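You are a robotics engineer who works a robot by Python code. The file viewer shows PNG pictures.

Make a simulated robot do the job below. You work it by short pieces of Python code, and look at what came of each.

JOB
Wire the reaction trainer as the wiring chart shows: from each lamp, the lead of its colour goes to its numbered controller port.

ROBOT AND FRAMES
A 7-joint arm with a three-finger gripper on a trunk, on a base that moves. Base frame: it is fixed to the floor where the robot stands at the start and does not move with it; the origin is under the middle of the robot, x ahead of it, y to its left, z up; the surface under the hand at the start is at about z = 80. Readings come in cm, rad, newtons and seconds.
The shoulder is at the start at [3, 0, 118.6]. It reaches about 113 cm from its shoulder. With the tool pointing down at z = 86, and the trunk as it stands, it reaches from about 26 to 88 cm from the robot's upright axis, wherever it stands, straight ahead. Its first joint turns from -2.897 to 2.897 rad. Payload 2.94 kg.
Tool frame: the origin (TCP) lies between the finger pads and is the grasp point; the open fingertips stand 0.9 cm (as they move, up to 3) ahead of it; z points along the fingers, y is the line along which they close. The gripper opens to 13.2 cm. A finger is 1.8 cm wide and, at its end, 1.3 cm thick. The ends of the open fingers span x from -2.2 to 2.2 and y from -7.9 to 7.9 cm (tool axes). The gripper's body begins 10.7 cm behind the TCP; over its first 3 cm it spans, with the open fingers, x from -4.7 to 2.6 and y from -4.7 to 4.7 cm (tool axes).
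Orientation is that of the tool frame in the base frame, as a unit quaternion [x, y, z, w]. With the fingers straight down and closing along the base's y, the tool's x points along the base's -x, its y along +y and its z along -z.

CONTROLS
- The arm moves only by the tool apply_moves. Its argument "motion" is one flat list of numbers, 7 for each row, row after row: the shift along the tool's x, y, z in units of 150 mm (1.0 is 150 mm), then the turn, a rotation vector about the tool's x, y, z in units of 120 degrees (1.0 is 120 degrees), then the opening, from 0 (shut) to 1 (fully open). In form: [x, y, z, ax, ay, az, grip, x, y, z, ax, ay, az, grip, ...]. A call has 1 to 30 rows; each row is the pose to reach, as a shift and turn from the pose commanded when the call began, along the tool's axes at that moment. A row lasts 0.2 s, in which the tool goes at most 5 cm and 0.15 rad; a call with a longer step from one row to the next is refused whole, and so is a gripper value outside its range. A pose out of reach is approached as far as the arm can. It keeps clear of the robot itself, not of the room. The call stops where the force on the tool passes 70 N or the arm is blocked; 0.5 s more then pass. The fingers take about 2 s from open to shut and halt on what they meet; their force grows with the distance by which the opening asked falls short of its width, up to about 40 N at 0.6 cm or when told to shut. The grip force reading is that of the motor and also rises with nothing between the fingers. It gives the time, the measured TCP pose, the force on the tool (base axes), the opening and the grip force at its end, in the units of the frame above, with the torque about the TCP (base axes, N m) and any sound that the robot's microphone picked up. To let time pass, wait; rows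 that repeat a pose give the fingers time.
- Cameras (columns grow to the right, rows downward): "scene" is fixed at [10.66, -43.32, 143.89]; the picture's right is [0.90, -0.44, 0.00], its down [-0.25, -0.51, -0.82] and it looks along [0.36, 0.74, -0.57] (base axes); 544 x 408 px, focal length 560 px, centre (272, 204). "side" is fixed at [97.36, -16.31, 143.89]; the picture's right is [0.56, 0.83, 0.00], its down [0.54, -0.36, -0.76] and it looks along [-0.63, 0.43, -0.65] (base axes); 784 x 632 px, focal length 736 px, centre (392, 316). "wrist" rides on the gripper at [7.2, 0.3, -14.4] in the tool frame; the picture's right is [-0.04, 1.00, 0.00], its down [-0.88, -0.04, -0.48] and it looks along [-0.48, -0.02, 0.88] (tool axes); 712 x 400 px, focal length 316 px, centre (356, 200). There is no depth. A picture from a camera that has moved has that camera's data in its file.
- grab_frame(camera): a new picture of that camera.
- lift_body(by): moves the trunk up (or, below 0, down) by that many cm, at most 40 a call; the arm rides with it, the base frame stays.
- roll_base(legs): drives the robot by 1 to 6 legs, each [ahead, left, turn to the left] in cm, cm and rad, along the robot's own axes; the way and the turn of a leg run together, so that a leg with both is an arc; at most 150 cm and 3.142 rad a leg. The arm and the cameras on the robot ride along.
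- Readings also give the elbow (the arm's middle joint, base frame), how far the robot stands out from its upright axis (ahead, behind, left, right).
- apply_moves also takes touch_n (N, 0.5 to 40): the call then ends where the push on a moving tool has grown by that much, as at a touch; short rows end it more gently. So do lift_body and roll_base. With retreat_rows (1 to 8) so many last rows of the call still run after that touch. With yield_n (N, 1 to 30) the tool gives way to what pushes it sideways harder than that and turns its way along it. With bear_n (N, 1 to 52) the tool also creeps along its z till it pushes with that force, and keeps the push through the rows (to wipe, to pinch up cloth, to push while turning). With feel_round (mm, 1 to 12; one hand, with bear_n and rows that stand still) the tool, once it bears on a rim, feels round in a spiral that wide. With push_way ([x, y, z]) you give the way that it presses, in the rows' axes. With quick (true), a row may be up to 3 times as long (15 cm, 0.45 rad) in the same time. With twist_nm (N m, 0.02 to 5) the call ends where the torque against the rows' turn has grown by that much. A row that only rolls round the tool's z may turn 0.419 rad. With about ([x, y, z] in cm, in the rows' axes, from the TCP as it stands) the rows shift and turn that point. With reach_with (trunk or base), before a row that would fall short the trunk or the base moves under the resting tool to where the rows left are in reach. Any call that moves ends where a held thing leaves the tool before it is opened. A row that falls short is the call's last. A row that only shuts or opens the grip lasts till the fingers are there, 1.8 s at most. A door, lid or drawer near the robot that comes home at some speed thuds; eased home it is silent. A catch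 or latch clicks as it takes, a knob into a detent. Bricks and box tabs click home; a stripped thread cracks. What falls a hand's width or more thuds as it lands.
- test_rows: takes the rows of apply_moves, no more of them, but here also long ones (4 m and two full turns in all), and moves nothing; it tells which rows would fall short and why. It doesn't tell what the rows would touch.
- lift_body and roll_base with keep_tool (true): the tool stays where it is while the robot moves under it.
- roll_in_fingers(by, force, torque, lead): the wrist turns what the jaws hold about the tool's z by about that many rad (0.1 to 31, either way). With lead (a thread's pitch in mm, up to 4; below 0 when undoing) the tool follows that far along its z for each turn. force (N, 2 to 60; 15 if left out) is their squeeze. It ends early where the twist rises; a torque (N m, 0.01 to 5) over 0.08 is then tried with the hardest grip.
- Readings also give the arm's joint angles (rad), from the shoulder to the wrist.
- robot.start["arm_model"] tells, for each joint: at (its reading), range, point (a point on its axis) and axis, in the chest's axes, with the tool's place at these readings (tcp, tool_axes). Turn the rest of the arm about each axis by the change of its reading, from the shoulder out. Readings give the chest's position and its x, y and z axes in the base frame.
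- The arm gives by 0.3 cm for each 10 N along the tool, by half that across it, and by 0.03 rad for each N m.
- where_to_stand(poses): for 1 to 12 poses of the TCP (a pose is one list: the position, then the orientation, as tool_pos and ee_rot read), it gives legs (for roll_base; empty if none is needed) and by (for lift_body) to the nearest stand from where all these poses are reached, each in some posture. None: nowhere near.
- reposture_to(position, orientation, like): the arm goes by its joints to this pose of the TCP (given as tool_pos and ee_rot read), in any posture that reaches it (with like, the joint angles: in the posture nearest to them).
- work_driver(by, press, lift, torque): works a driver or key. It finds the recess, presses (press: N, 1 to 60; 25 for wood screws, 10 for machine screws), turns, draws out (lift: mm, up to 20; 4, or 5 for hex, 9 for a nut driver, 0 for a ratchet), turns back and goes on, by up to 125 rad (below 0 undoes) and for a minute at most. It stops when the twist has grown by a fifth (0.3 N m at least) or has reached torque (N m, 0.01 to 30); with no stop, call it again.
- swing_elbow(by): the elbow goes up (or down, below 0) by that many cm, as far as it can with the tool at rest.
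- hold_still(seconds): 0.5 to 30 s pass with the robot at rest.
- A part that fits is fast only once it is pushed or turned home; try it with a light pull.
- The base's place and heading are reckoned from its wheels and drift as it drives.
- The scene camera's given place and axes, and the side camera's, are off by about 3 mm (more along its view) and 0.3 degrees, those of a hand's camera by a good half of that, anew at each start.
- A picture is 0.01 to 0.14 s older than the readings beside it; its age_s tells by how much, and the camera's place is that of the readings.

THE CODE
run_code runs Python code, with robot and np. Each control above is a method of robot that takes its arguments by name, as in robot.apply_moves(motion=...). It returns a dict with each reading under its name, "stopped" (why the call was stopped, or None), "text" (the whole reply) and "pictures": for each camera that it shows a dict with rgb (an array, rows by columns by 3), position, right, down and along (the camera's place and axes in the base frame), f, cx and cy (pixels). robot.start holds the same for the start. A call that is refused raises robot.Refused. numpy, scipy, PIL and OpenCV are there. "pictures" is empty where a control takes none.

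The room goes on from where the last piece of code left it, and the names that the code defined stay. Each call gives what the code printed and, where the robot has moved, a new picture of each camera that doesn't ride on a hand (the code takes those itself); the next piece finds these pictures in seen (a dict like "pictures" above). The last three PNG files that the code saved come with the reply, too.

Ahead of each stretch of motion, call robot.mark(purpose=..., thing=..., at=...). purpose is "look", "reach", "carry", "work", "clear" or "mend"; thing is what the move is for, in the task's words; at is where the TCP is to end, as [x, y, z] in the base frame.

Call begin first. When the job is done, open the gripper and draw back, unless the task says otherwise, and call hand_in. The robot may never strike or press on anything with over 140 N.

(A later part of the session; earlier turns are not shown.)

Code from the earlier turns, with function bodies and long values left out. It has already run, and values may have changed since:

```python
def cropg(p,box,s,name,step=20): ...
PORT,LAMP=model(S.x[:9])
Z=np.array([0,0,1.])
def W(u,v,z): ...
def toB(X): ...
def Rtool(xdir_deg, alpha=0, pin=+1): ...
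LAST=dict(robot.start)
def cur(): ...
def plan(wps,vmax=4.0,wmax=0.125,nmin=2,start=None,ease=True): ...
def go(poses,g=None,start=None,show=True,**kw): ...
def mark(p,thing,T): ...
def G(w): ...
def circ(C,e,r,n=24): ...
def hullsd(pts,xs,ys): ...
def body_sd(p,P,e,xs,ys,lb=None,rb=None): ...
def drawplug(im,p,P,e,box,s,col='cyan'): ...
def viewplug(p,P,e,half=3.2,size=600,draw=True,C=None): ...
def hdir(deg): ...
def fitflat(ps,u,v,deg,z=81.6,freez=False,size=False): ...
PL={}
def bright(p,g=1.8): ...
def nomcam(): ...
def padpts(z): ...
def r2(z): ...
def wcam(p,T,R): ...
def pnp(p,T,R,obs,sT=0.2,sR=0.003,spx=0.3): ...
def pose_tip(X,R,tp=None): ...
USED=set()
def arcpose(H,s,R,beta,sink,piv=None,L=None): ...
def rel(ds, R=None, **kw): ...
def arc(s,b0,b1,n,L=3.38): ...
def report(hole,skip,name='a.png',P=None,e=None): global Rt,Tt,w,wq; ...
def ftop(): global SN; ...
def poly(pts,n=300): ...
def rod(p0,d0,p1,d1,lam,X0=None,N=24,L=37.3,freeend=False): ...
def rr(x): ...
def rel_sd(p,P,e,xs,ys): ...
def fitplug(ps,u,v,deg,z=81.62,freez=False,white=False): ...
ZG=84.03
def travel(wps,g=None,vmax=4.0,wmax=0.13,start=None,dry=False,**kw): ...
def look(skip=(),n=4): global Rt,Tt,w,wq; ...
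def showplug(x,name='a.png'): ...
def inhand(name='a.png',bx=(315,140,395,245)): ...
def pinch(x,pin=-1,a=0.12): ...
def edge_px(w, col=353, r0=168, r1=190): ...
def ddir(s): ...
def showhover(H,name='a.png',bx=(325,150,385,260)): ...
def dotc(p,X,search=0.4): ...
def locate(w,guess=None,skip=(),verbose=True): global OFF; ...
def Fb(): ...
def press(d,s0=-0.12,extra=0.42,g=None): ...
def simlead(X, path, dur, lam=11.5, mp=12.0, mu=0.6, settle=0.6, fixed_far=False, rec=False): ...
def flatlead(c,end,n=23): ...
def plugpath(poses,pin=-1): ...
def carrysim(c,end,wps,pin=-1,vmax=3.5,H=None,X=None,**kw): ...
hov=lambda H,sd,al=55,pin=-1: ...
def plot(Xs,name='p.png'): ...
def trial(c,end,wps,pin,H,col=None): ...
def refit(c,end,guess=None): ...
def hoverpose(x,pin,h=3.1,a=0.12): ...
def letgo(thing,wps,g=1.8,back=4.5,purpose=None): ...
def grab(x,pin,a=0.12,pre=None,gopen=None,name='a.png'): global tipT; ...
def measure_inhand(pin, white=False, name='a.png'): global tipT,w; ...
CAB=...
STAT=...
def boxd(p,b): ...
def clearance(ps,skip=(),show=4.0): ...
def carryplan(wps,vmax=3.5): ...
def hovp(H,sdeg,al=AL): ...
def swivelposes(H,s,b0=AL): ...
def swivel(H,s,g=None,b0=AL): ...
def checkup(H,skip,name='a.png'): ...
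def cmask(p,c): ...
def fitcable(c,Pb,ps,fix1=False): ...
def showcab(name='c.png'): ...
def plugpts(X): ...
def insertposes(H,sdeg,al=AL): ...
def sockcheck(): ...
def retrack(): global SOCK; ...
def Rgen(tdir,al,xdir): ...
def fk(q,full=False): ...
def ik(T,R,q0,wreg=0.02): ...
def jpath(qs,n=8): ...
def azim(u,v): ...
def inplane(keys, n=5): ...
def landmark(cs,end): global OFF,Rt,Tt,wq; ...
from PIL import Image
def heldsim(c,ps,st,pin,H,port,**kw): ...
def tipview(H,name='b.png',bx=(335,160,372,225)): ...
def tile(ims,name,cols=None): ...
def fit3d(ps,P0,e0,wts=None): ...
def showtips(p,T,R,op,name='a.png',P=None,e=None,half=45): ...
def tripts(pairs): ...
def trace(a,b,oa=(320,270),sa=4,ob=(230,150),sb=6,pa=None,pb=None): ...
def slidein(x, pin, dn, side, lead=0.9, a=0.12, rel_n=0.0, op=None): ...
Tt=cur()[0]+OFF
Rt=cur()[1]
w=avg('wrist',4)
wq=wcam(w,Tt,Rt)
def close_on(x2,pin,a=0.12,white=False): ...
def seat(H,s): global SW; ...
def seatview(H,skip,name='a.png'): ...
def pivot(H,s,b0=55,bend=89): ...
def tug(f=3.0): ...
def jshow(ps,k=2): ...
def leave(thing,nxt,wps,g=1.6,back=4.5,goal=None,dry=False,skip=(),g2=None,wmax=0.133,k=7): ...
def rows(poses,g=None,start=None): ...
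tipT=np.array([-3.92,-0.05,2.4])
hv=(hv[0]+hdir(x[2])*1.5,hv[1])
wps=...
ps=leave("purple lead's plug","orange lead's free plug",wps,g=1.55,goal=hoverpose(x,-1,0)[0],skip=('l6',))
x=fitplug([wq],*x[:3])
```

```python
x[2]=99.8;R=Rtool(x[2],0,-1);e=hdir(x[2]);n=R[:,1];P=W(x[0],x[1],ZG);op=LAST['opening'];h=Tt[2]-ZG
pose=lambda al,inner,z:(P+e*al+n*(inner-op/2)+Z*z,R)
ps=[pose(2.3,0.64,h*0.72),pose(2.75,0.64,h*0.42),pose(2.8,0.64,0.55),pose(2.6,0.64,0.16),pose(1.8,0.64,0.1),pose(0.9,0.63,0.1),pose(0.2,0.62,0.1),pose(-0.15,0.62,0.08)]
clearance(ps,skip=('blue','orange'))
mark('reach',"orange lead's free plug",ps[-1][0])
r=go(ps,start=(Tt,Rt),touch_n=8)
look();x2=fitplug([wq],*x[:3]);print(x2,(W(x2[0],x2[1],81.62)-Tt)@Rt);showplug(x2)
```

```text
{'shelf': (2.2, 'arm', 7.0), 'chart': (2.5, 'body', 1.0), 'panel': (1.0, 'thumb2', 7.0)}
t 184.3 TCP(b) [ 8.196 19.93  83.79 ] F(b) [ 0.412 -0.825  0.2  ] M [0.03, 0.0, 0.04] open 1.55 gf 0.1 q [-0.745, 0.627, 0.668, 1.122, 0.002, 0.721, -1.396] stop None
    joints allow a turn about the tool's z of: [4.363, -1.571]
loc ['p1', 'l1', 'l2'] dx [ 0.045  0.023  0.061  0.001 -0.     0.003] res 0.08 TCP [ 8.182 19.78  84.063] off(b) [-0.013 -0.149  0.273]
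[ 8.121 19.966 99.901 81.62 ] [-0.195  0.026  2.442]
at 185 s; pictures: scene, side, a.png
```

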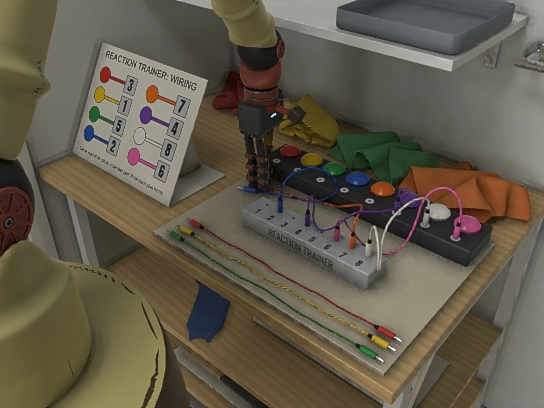

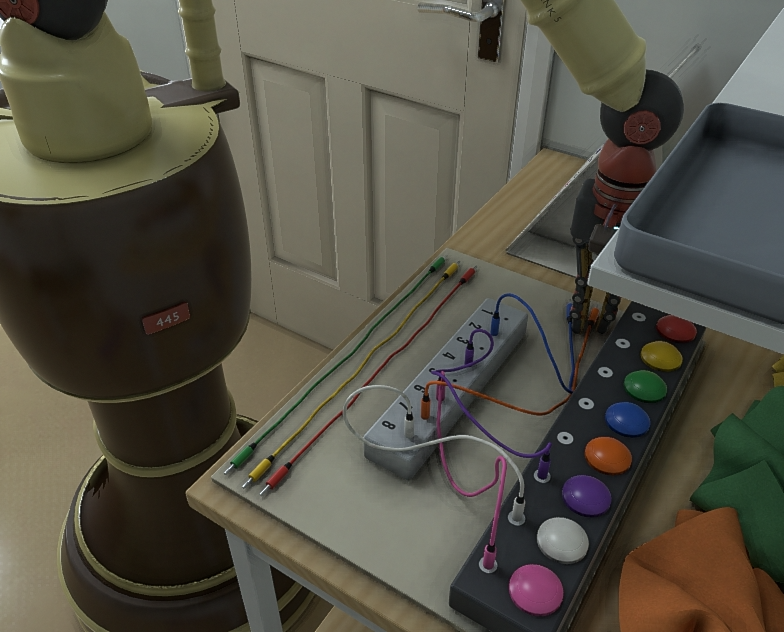

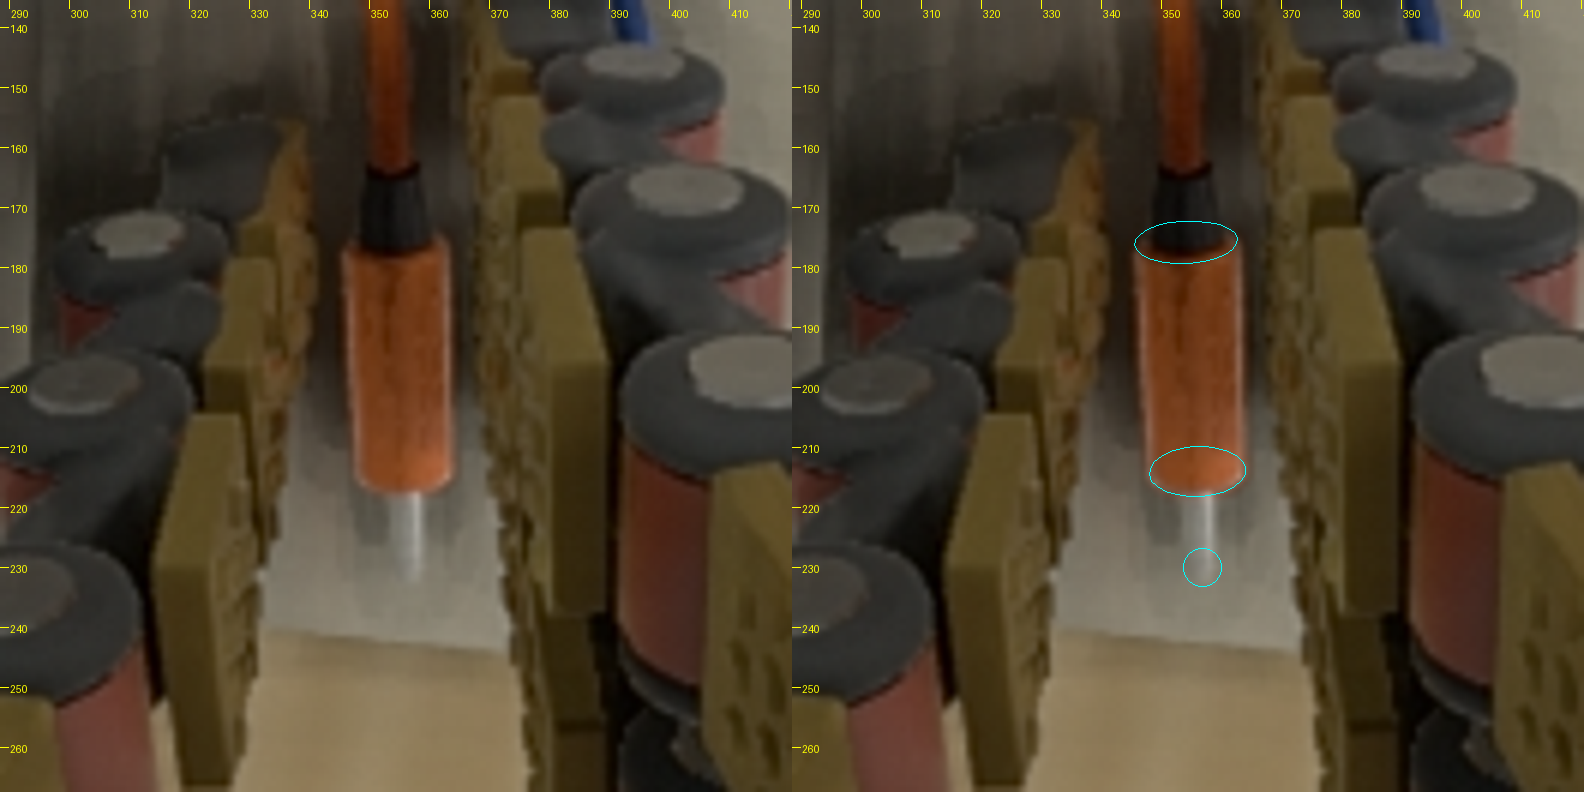

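```python
close_on(x2,-1,a=0.13)
H=LAMP[4].copy()
for sd in(95,100,110,120):
    print(sd,end=' ');clearance(insertposes(H,sd),show=3.0,skip=('orange',))
sdeg=105;s_=hdir(sdeg);y_=np.cross(Z,s_);hp=hovp(H,sdeg);hp=(hp[0]+Z*0.2,hp[1])
wps=[(W(9.2,16,93.5),Rtool(110,18,-1)),(W(12.2,7,96.5),Rtool(112,42,-1)),(W(13.5,-0.8,94.5),Rtool(106,55,-1))]
ps,st_=carryplan(wps+[hp]);clearance(ps,show=5,skip=('orange',));jshow(ps,4)
print(len(ps),robot.test_rows(motion=rows(ps+insertposes(H,sdeg)[1:],start=st_))['text'])
```

```text
t 186.2 TCP(b) [ 8.18  20.099 83.7  ] F(b) [ 1.188 -1.044  2.4  ] M [0.03, 0.04, 0.0] open 0.94 gf 26.1 q [-0.749, 0.625, 0.67, 1.126, -0.009, 0.716, -1.384] stop None
    joints allow a turn about the tool's z of: [4.363, -1.571]
a 0.07330781224965977 tipT [-3.873 -0.06   2.4  ]
95 {'blue': (0.9, 'fing2', 5.0), 'purple': (2.0, 'fing', 0.0), 'shelf': (1.3, 'arm', 0.0), 'panel': (0.6, 'fing', 5.0), 'l6': (2.1, 'fing', 1.0)}
100 {'blue': (0.5, 'fing2', 5.0), 'purple': (1.9, 'fing', 0.0), 'shelf': (2.9, 'arm', 0.0), 'panel': (0.5, 'fing', 5.0), 'l6': (2.0, 'fing', 1.0)}
110 {'blue': (-0.2, 'pf1', 5.0), 'purple': (1.6, 'fing', 0.0), 'panel': (0.3, 'fing', 5.0), 'l6': (1.8, 'fing', 1.0)}
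120 {'blue': (-1.1, 'pf1', 5.0), 'purple': (1.7, 'fing', 0.0), 'panel': (0.3, 'fing', 5.0), 'l6': (1.8, 'fing', 1.0)}
{'blue': (0.6, 'fing', 0.0), 'purple': (1.8, 'fing', 12.0), 'shelf': (2.2, 'arm', 0.0), 'chart': (4.4, 'body', 2.0), 'panel': (1.2, 'thumb2', 0.0), 'l6': (2.2, 'fing', 12.0)}
[ 8.2 19.9 85.1] [-0.75  0.62  0.66  1.12 -0.01  0.74 -1.39]
[ 9.4 15.5 93.8] [-0.81  0.51  0.64  1.16 -0.45  0.9  -1.22]
[12.8  4.  96.2] [-0.79  0.54  0.71  1.12 -0.97  1.08 -0.91]
[13.7 -3.3 90.4] [-0.72  0.68  0.75  1.04 -1.12  1.14 -0.75]
13 every row is in reach
at 186 s; pictures: scene, side, a.png
```

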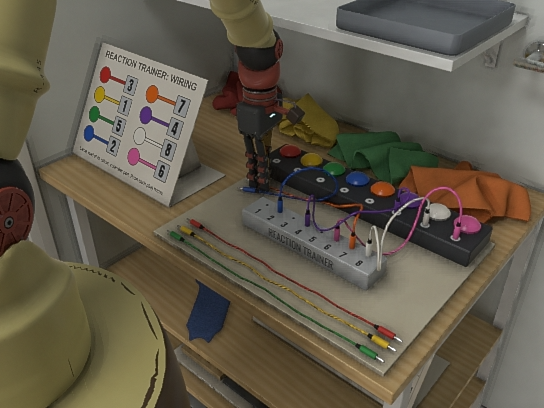

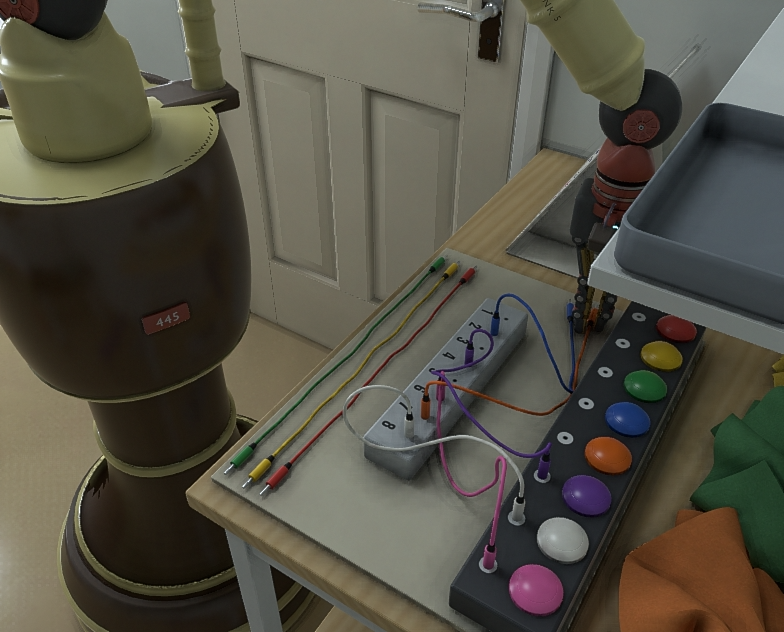

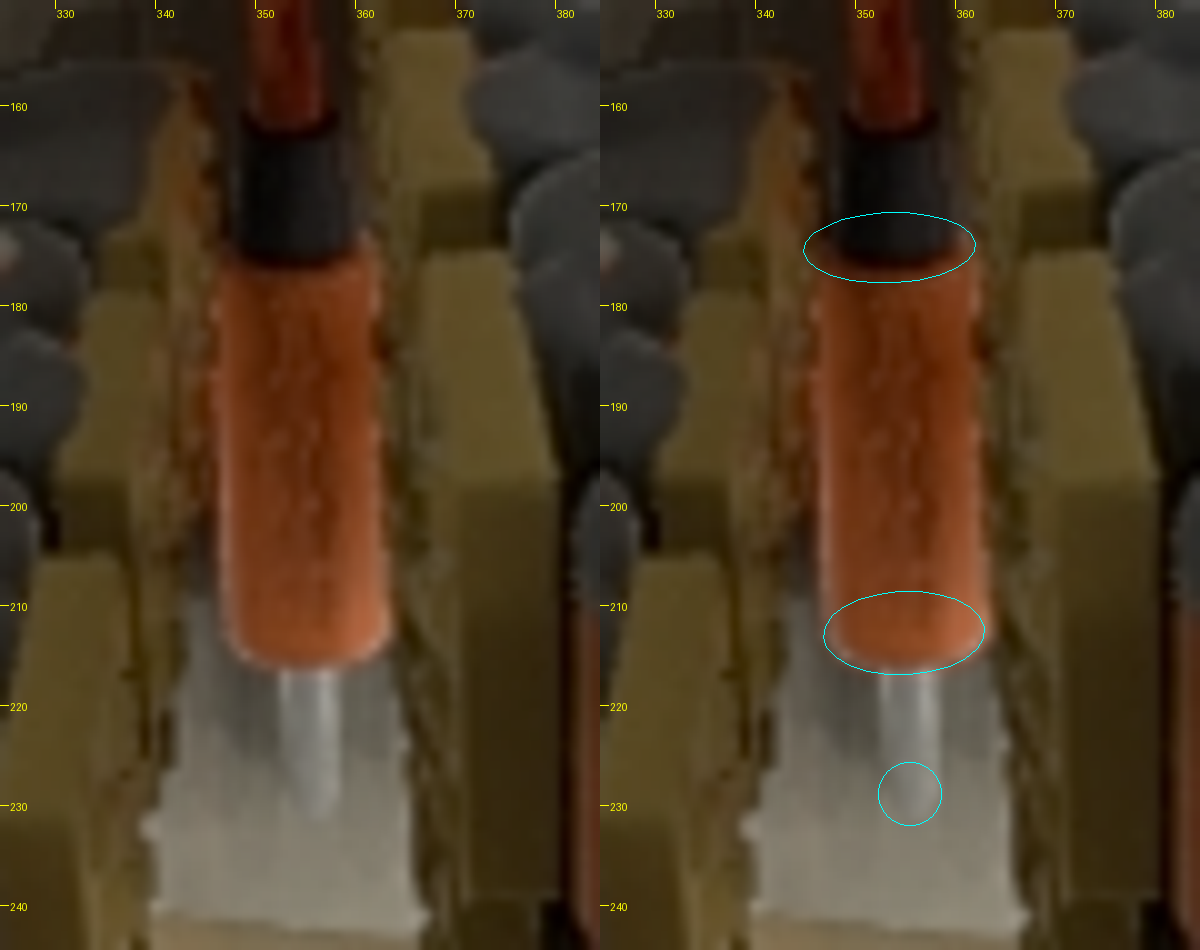

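```python
tipT[1]=-0.05
def hoverlook(H):
    look();showhover(H);Image.fromarray(w['rgb']).save('w.png')
    print('tip-hole',[round(float((Tt+Rt@tipT-H)@a),2) for a in(s_,np.cross(Z,s_),Z)])
mark('carry',"orange lead's plug to the orange lamp",hp[0]);r=go(ps,start=st_);hoverlook(H)
```

```text
t 189.3 TCP(b) [13.77  -3.054 89.72 ] F(b) [ 0.262  0.107 -1.1  ] M [0.01, 0.0, -0.01] open 0.94 gf 25.4 q [-0.721, 0.689, 0.723, 1.068, -1.122, 1.131, -0.74] stop None
    joints allow a turn about the tool's z of: [4.014, -2.269]
loc ['p5', 'l4', 'l5'] dx [-0.01   0.065 -0.21   0.    -0.001  0.001] res 0.12 TCP [13.772 -3.139 89.782] off(b) [ 0.002 -0.085  0.062]
tip-hole [-0.27, -0.12, 0.53]
at 189 s; pictures: scene, side, a.png, w.png
```

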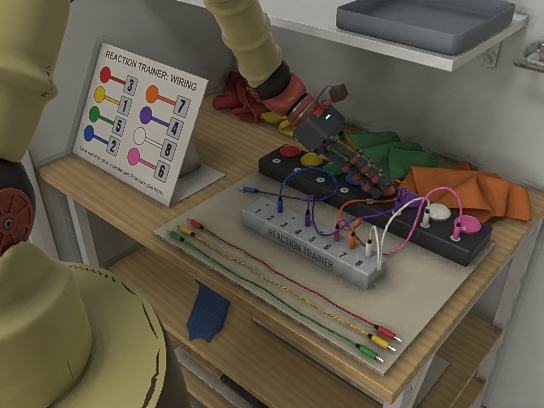

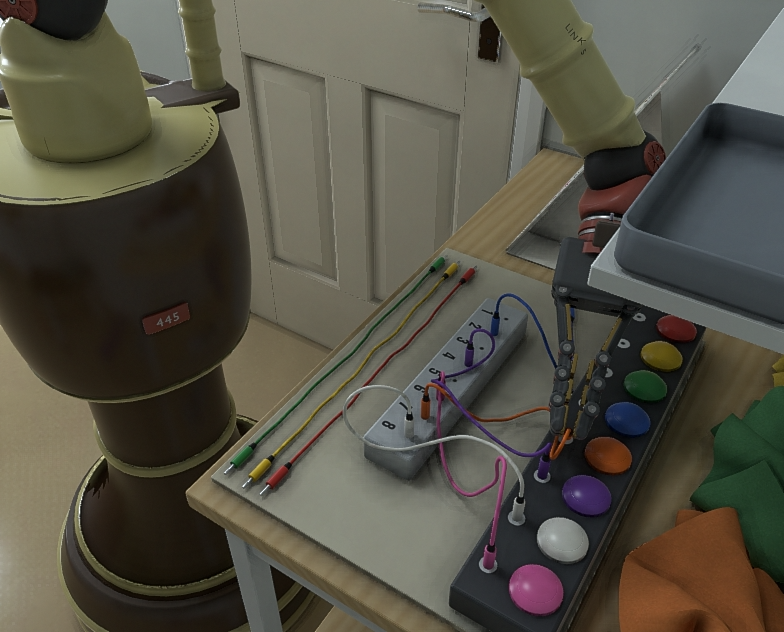

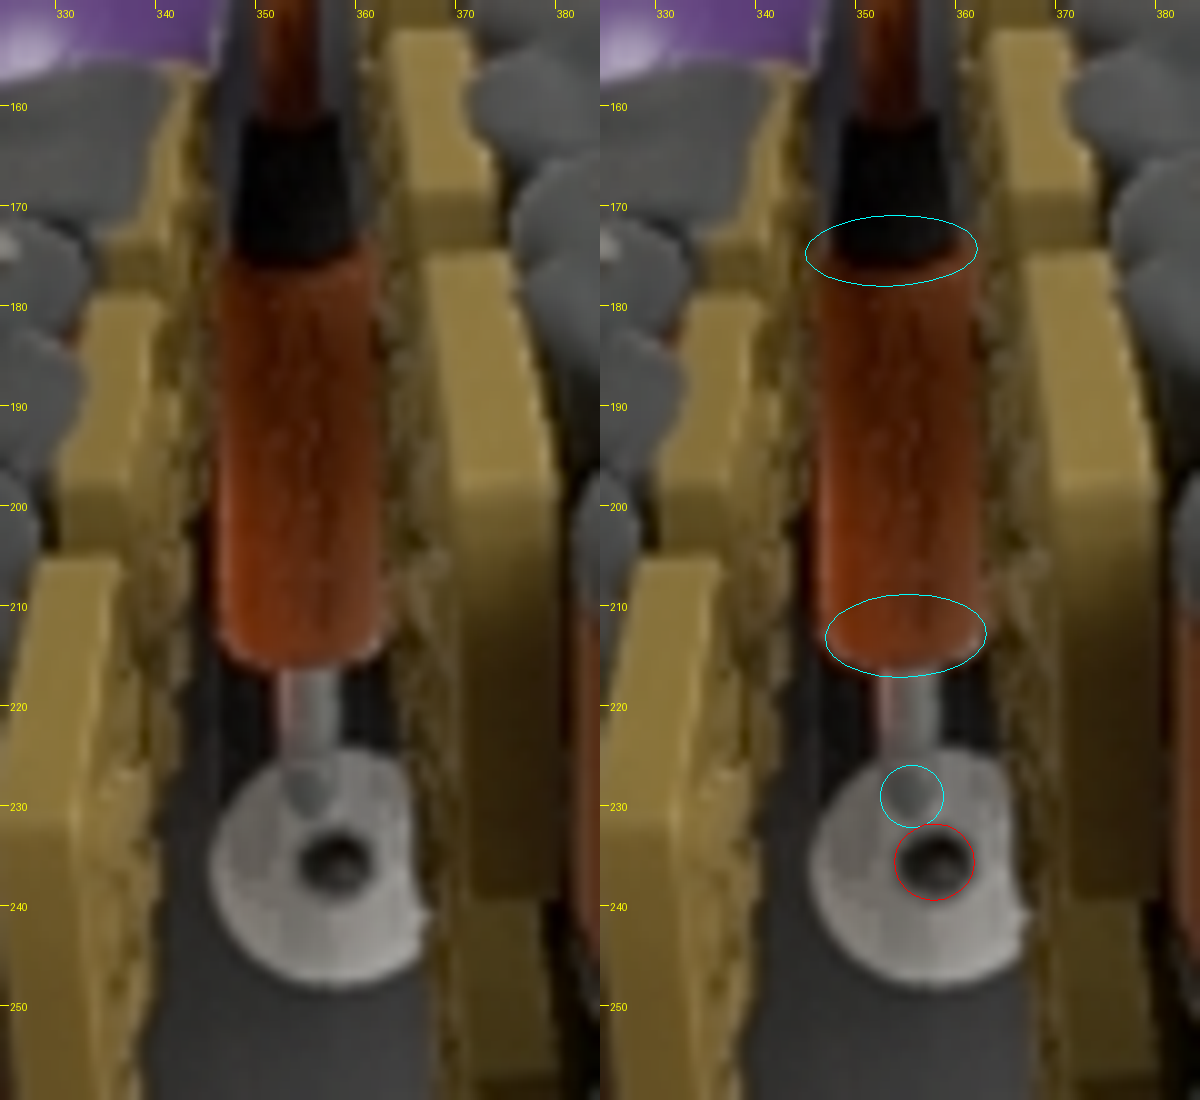

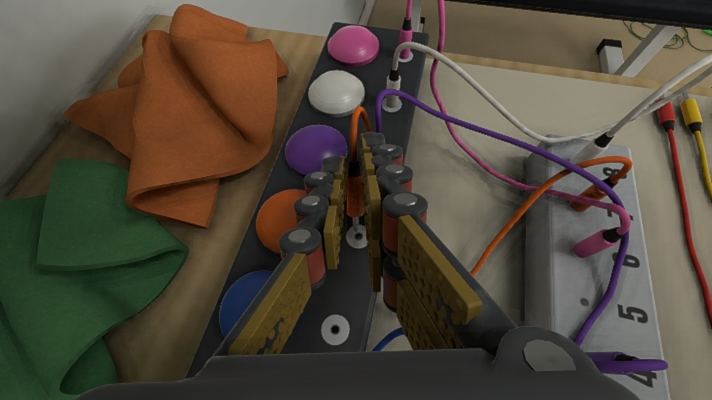

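```python
mark('work',"orange lead's plug into the orange lamp",insertposes(H,sdeg)[-1][0])
r=seat(H+y_*0.02,s_);seatview(H,['l5'])
```

```text
t 190.5 TCP(b) [13.334 -2.903 89.26 ] F(b) [ 0.567 -0.456  0.   ] M [0.05, 0.01, -0.02] open 0.94 gf 25.5 q [-0.724, 0.681, 0.75, 1.056, -1.124, 1.129, -0.733] stop None
    joints allow a turn about the tool's z of: [4.014, -2.269]
loc ['p5', 'l4'] dx [ 0.038  0.007  0.013 -0.     0.     0.003] res 0.1 TCP [13.375 -2.997 89.335] off(b) [ 0.04  -0.093  0.075]
tip-hole [-0.04, 0.22, 0.08]
at 191 s; pictures: scene, side, a.png
```

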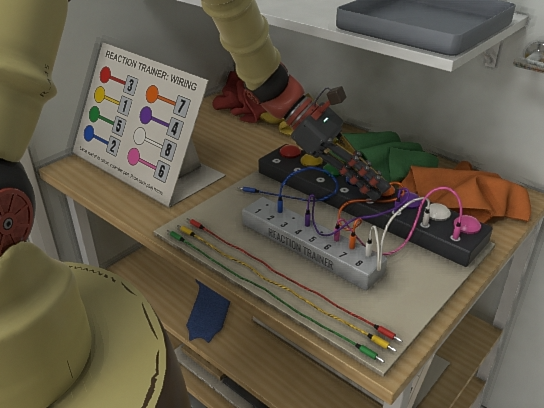

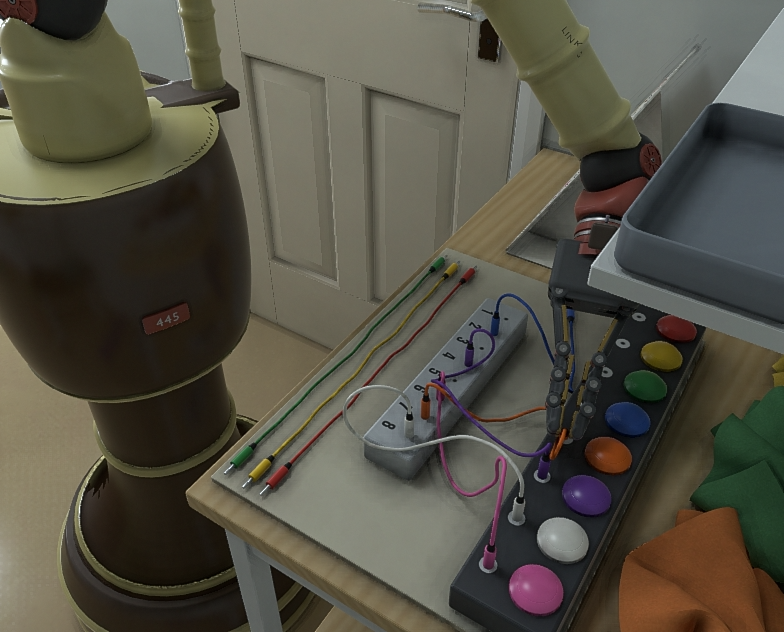

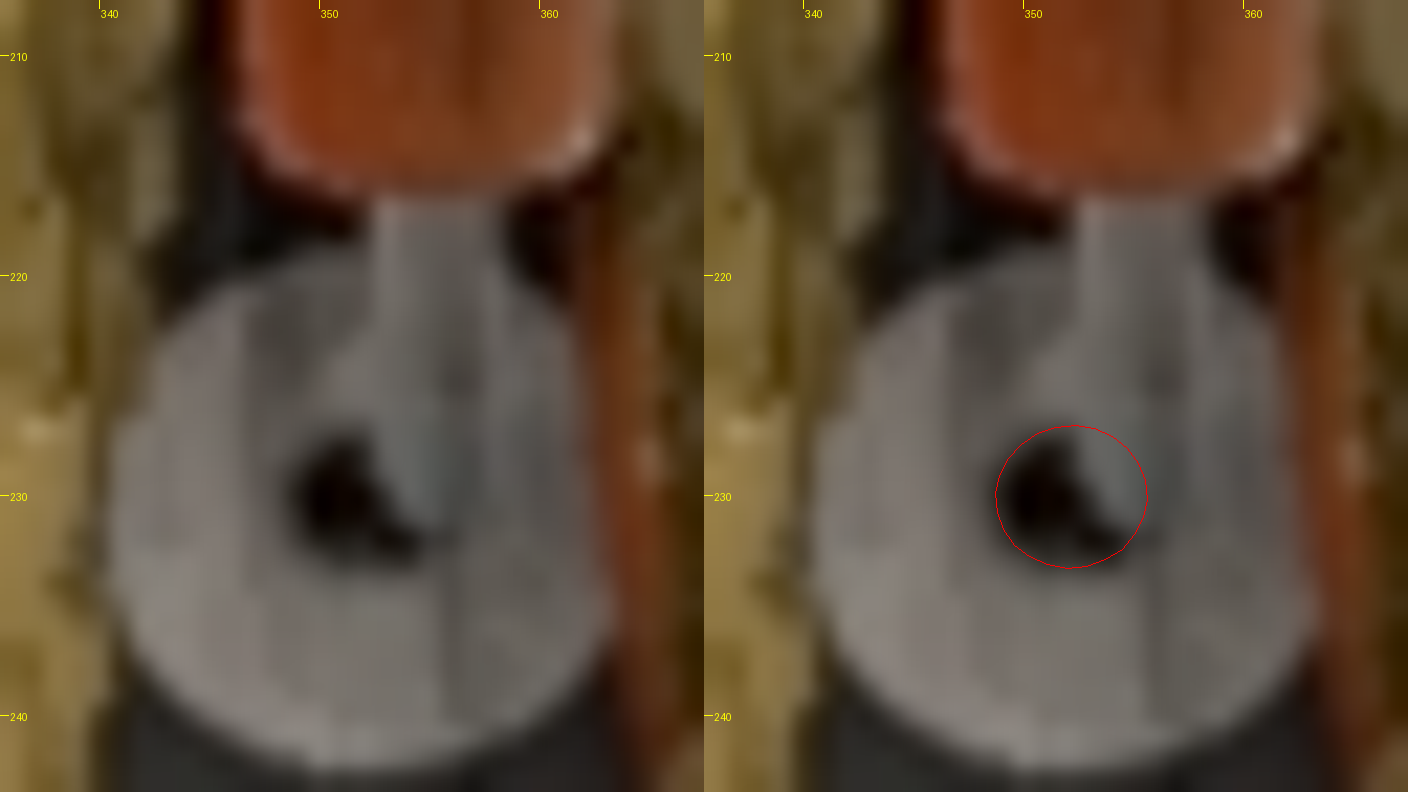

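```python
r=rel([-y_*0.15+Z*0.04,-y_*0.21-Z*0.02,-y_*0.21-Z*0.14+s_*0.03,-y_*0.21-Z*0.26+s_*0.05],touch_n=8);seatview(H,['l5'])
```

```text
t 191.8 TCP(b) [13.546 -2.786 89.24 ] F(b) [ 1.604 -2.63   3.8  ] M [-0.1, -0.17, 0.02] open 1.02 gf 25.9 q [-0.724, 0.689, 0.745, 1.047, -1.122, 1.131, -0.735] stop None
    joints allow a turn about the tool's z of: [4.014, -2.269]
loc ['p5', 'l4'] dx [-0.049 -0.03  -0.133 -0.    -0.     0.002] res 0.08 TCP [13.53  -2.888 89.182] off(b) [-0.016 -0.102 -0.058]
tip-hole [0.03, 0.04, -0.07]
at 192 s; pictures: scene, side, a.png
```

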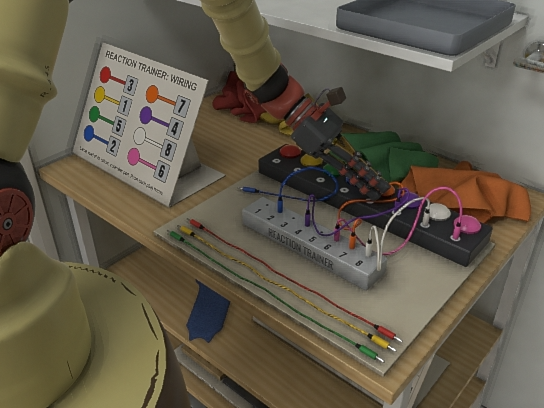

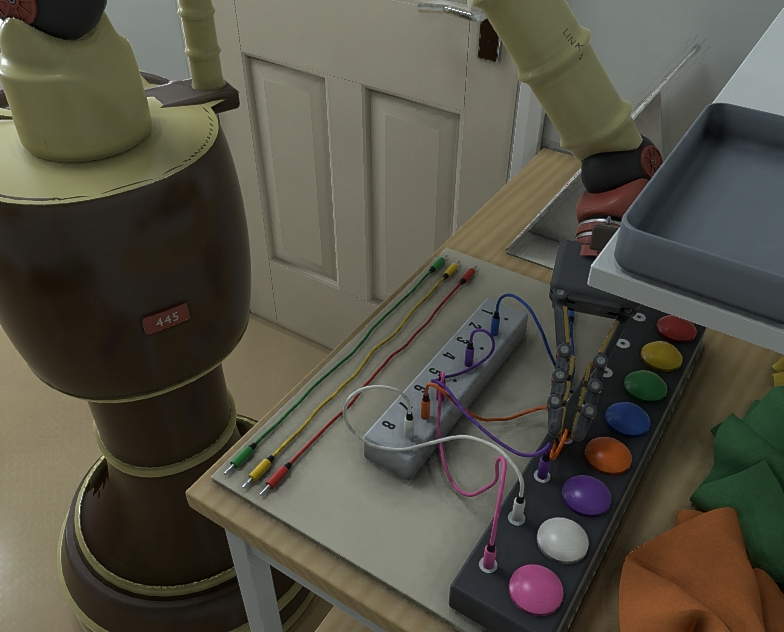

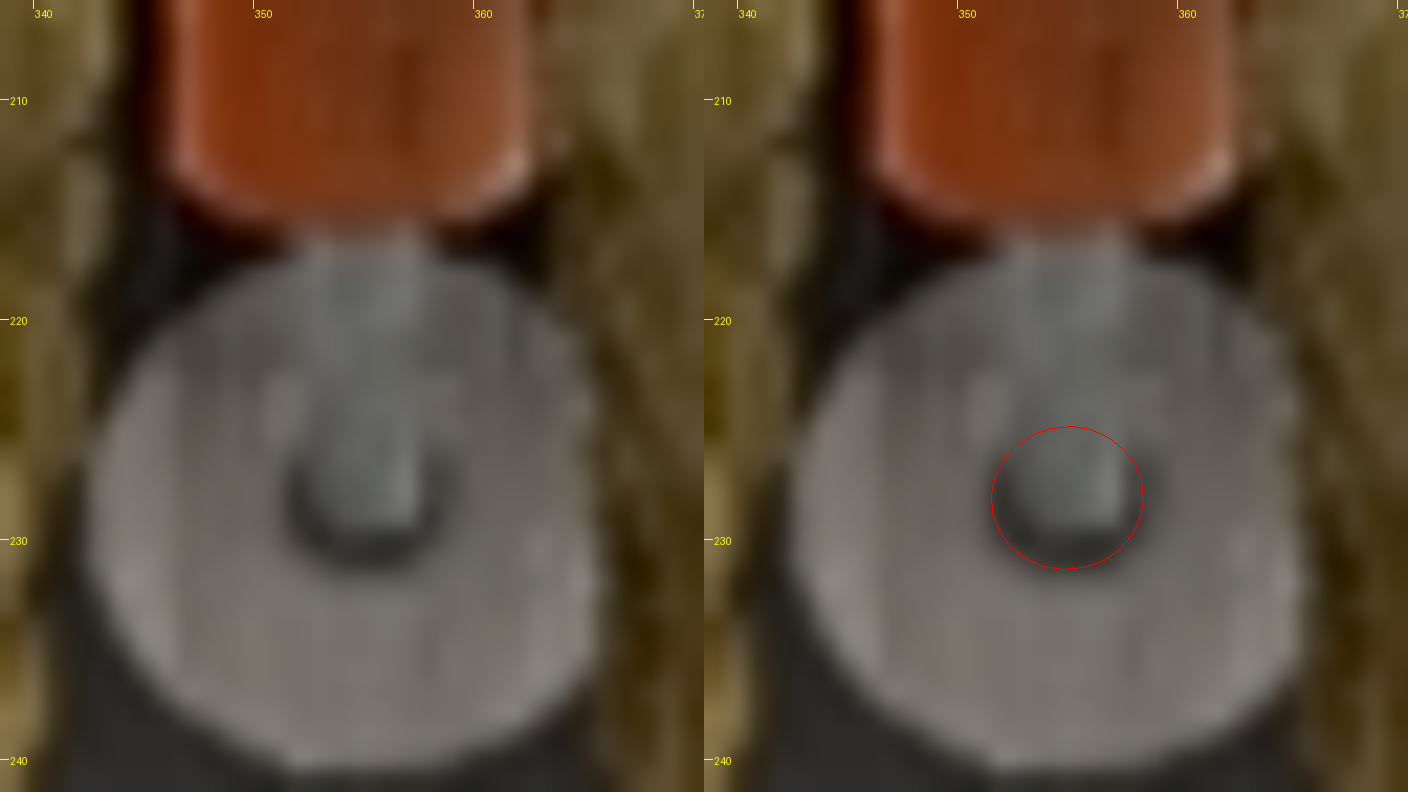

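```python
r=pivot(H+Z*0.03+y_*0.03,s_);d=checkup(H,['l5']);Image.fromarray(w['rgb']).save('w.png')
```

```text
t 193.8 TCP(b) [13.067 -1.195 89.02 ] F(b) [-0.593 -1.92   3.4  ] M [-0.15, -0.04, -0.02] open 0.97 gf 25.6 q [-0.75, 0.698, 0.74, 1.042, -1.107, 1.154, -0.731] stop None
    joints allow a turn about the tool's z of: [4.014, -2.269]
loc ['p5', 'l4'] dx [ 0.121  0.027  0.239 -0.001  0.001  0.003] res 0.17 TCP [13.172 -1.319 89.201] off(b) [ 0.105 -0.124  0.181]
pivot-hole s,y,z -0.32 0.0 2.71 home z 1.99
at 194 s; pictures: scene, side, a.png, w.png
```

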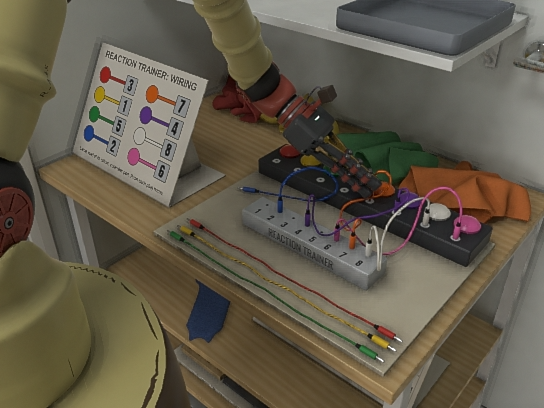

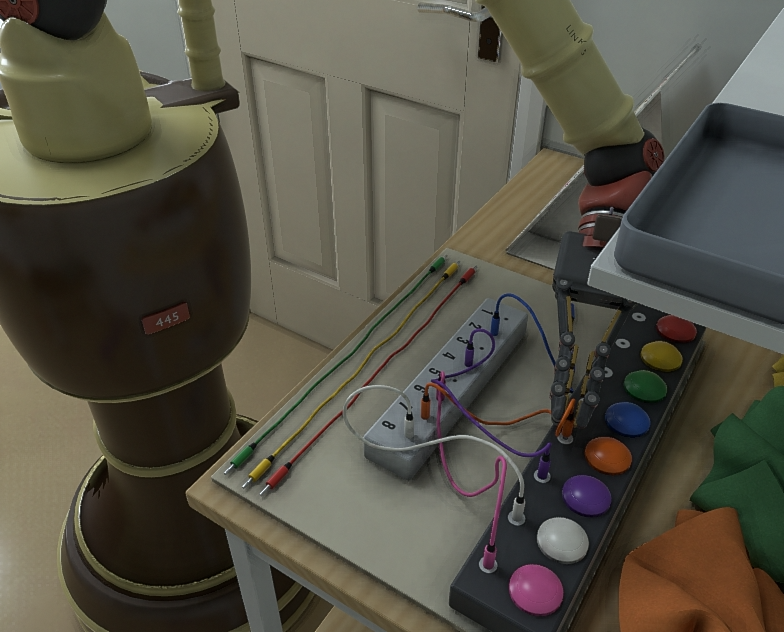

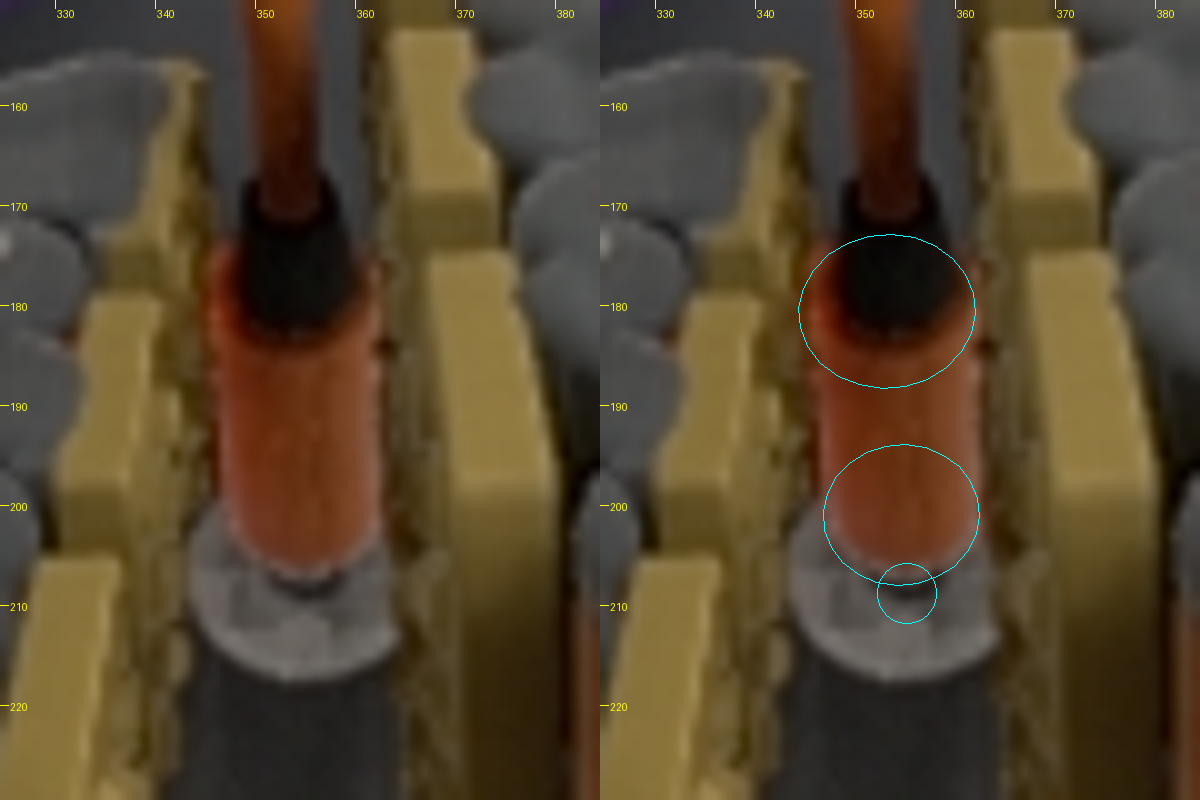

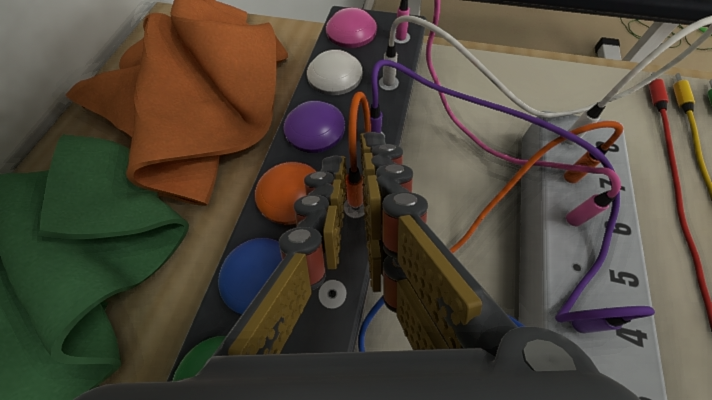

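```python
ok=press(d,s0=-0.17,extra=0.42)
if ok: tug(3.5)
```

```text
lat 0.12707985001783134 0.0068573746542574835 dz 0.9751998589613375
t 195.8 TCP(b) [13.146 -0.881 88.6  ] F(b) [-3.056 -0.556  8.3  ] M [-0.14, 0.03, -0.01] open 0.97 gf 26.1 q [-0.752, 0.717, 0.737, 1.031, -1.105, 1.152, -0.73] stop None
    mean force: [-1.93, -1.29, 8.72]
    joints allow a turn about the tool's z of: [4.014, -2.269]
    heard: snap
t 197.1 TCP(b) [13.017 -0.979 88.49 ] F(b) [ 2.299 -0.21  -4.2  ] M [0.06, -0.07, -0.01] open 0.97 gf 26.0 q [-0.752, 0.702, 0.744, 1.044, -1.107, 1.143, -0.721] stop None
    mean force: [2.05, 0.68, -2.71]
    joints allow a turn about the tool's z of: [4.014, -2.269]
pull -2.71
at 197 s; pictures: scene, side
```

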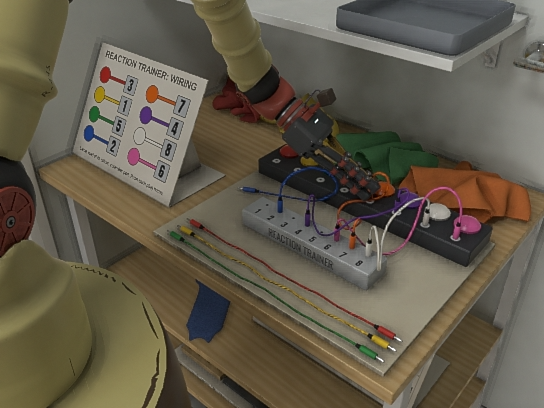

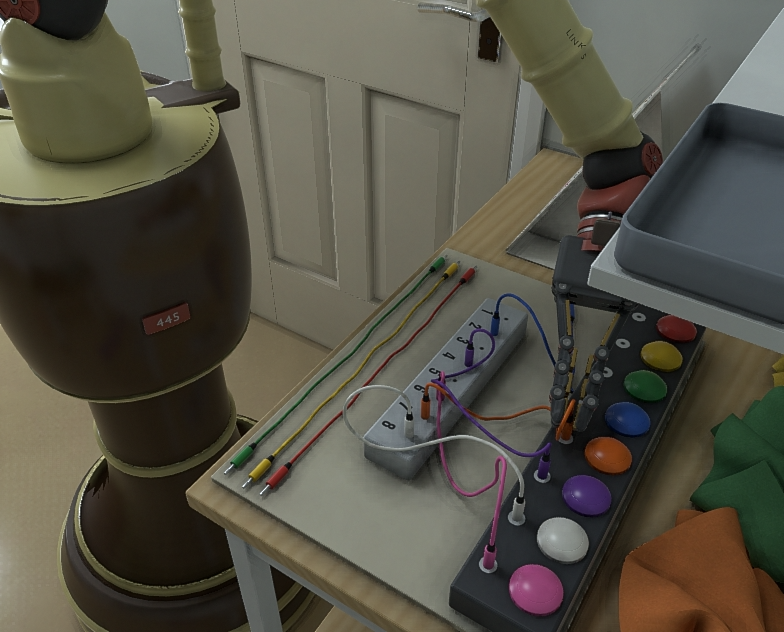

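```python
USED.add('l5');STAT['l5']=plugpts(LAMP[4]);CAB.pop('orange');ftop();retrack()
x=fitplug([SN['scene']],5.8,19.4,114);print(x);hv=hoverpose(x,-1)
wps=[(W(11.2,7.5,94.5),Rtool(110,40,-1)),(W(7.8,14.8,93),Rtool(113,13,-1)),hv]
ps=leave("orange lead's plug","blue lead's free plug",wps,g=1.55,skip=('l5',),g2=1.8)
look();ftop();retrack()
x=fitplug([wq],*x[:3]);print(x);showplug(x)
tile([cropg(bright(SN['side'],1.3),(400,300,620,580),5,None,20)],'b.png')
tile([cropg(bright(SN['scene'],1.3),(260,150,480,270),8,None,20)],'c.png')
```

```text
p 3 shift [-0.11 -0.01] turn deg -0.48 res 0.016
l 2 shift [-0.01  0.01] turn deg -0.05 res 0.0
[  5.643  19.239 116.005  81.62 ]
{'blue': (2.6, 'thumb', 7.0), 'shelf': (3.5, 'body', 2.0), 'panel': (3.8, 'thumb', 5.5)}
14 every row is in reach
t 202.7 TCP(b) [ 5.567 19.128 86.91 ] F(b) [-0.839 -0.189 -0.6  ] M [0.01, 0.02, 0.03] open 1.76 gf 0.0 q [-0.745, 0.525, 0.66, 1.251, -0.003, 0.7, -1.674] stop None
    joints allow a turn about the tool's z of: [4.538, -1.222]
loc ['p1', 'l1', 'l2'] dx [ 0.025 -0.239  0.093  0.    -0.     0.002] res 0.1 TCP [ 5.603 18.775 87.183] off(b) [ 0.035 -0.354  0.273]
p 3 shift [-0.11 -0.01] turn deg -0.49 res 0.016
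l 4 shift [-0.01  0.01] turn deg -0.02 res 0.006
[  5.593  19.283 114.346  81.62 ]
at 203 s; pictures: scene, side, a.png, b.png, c.png
```

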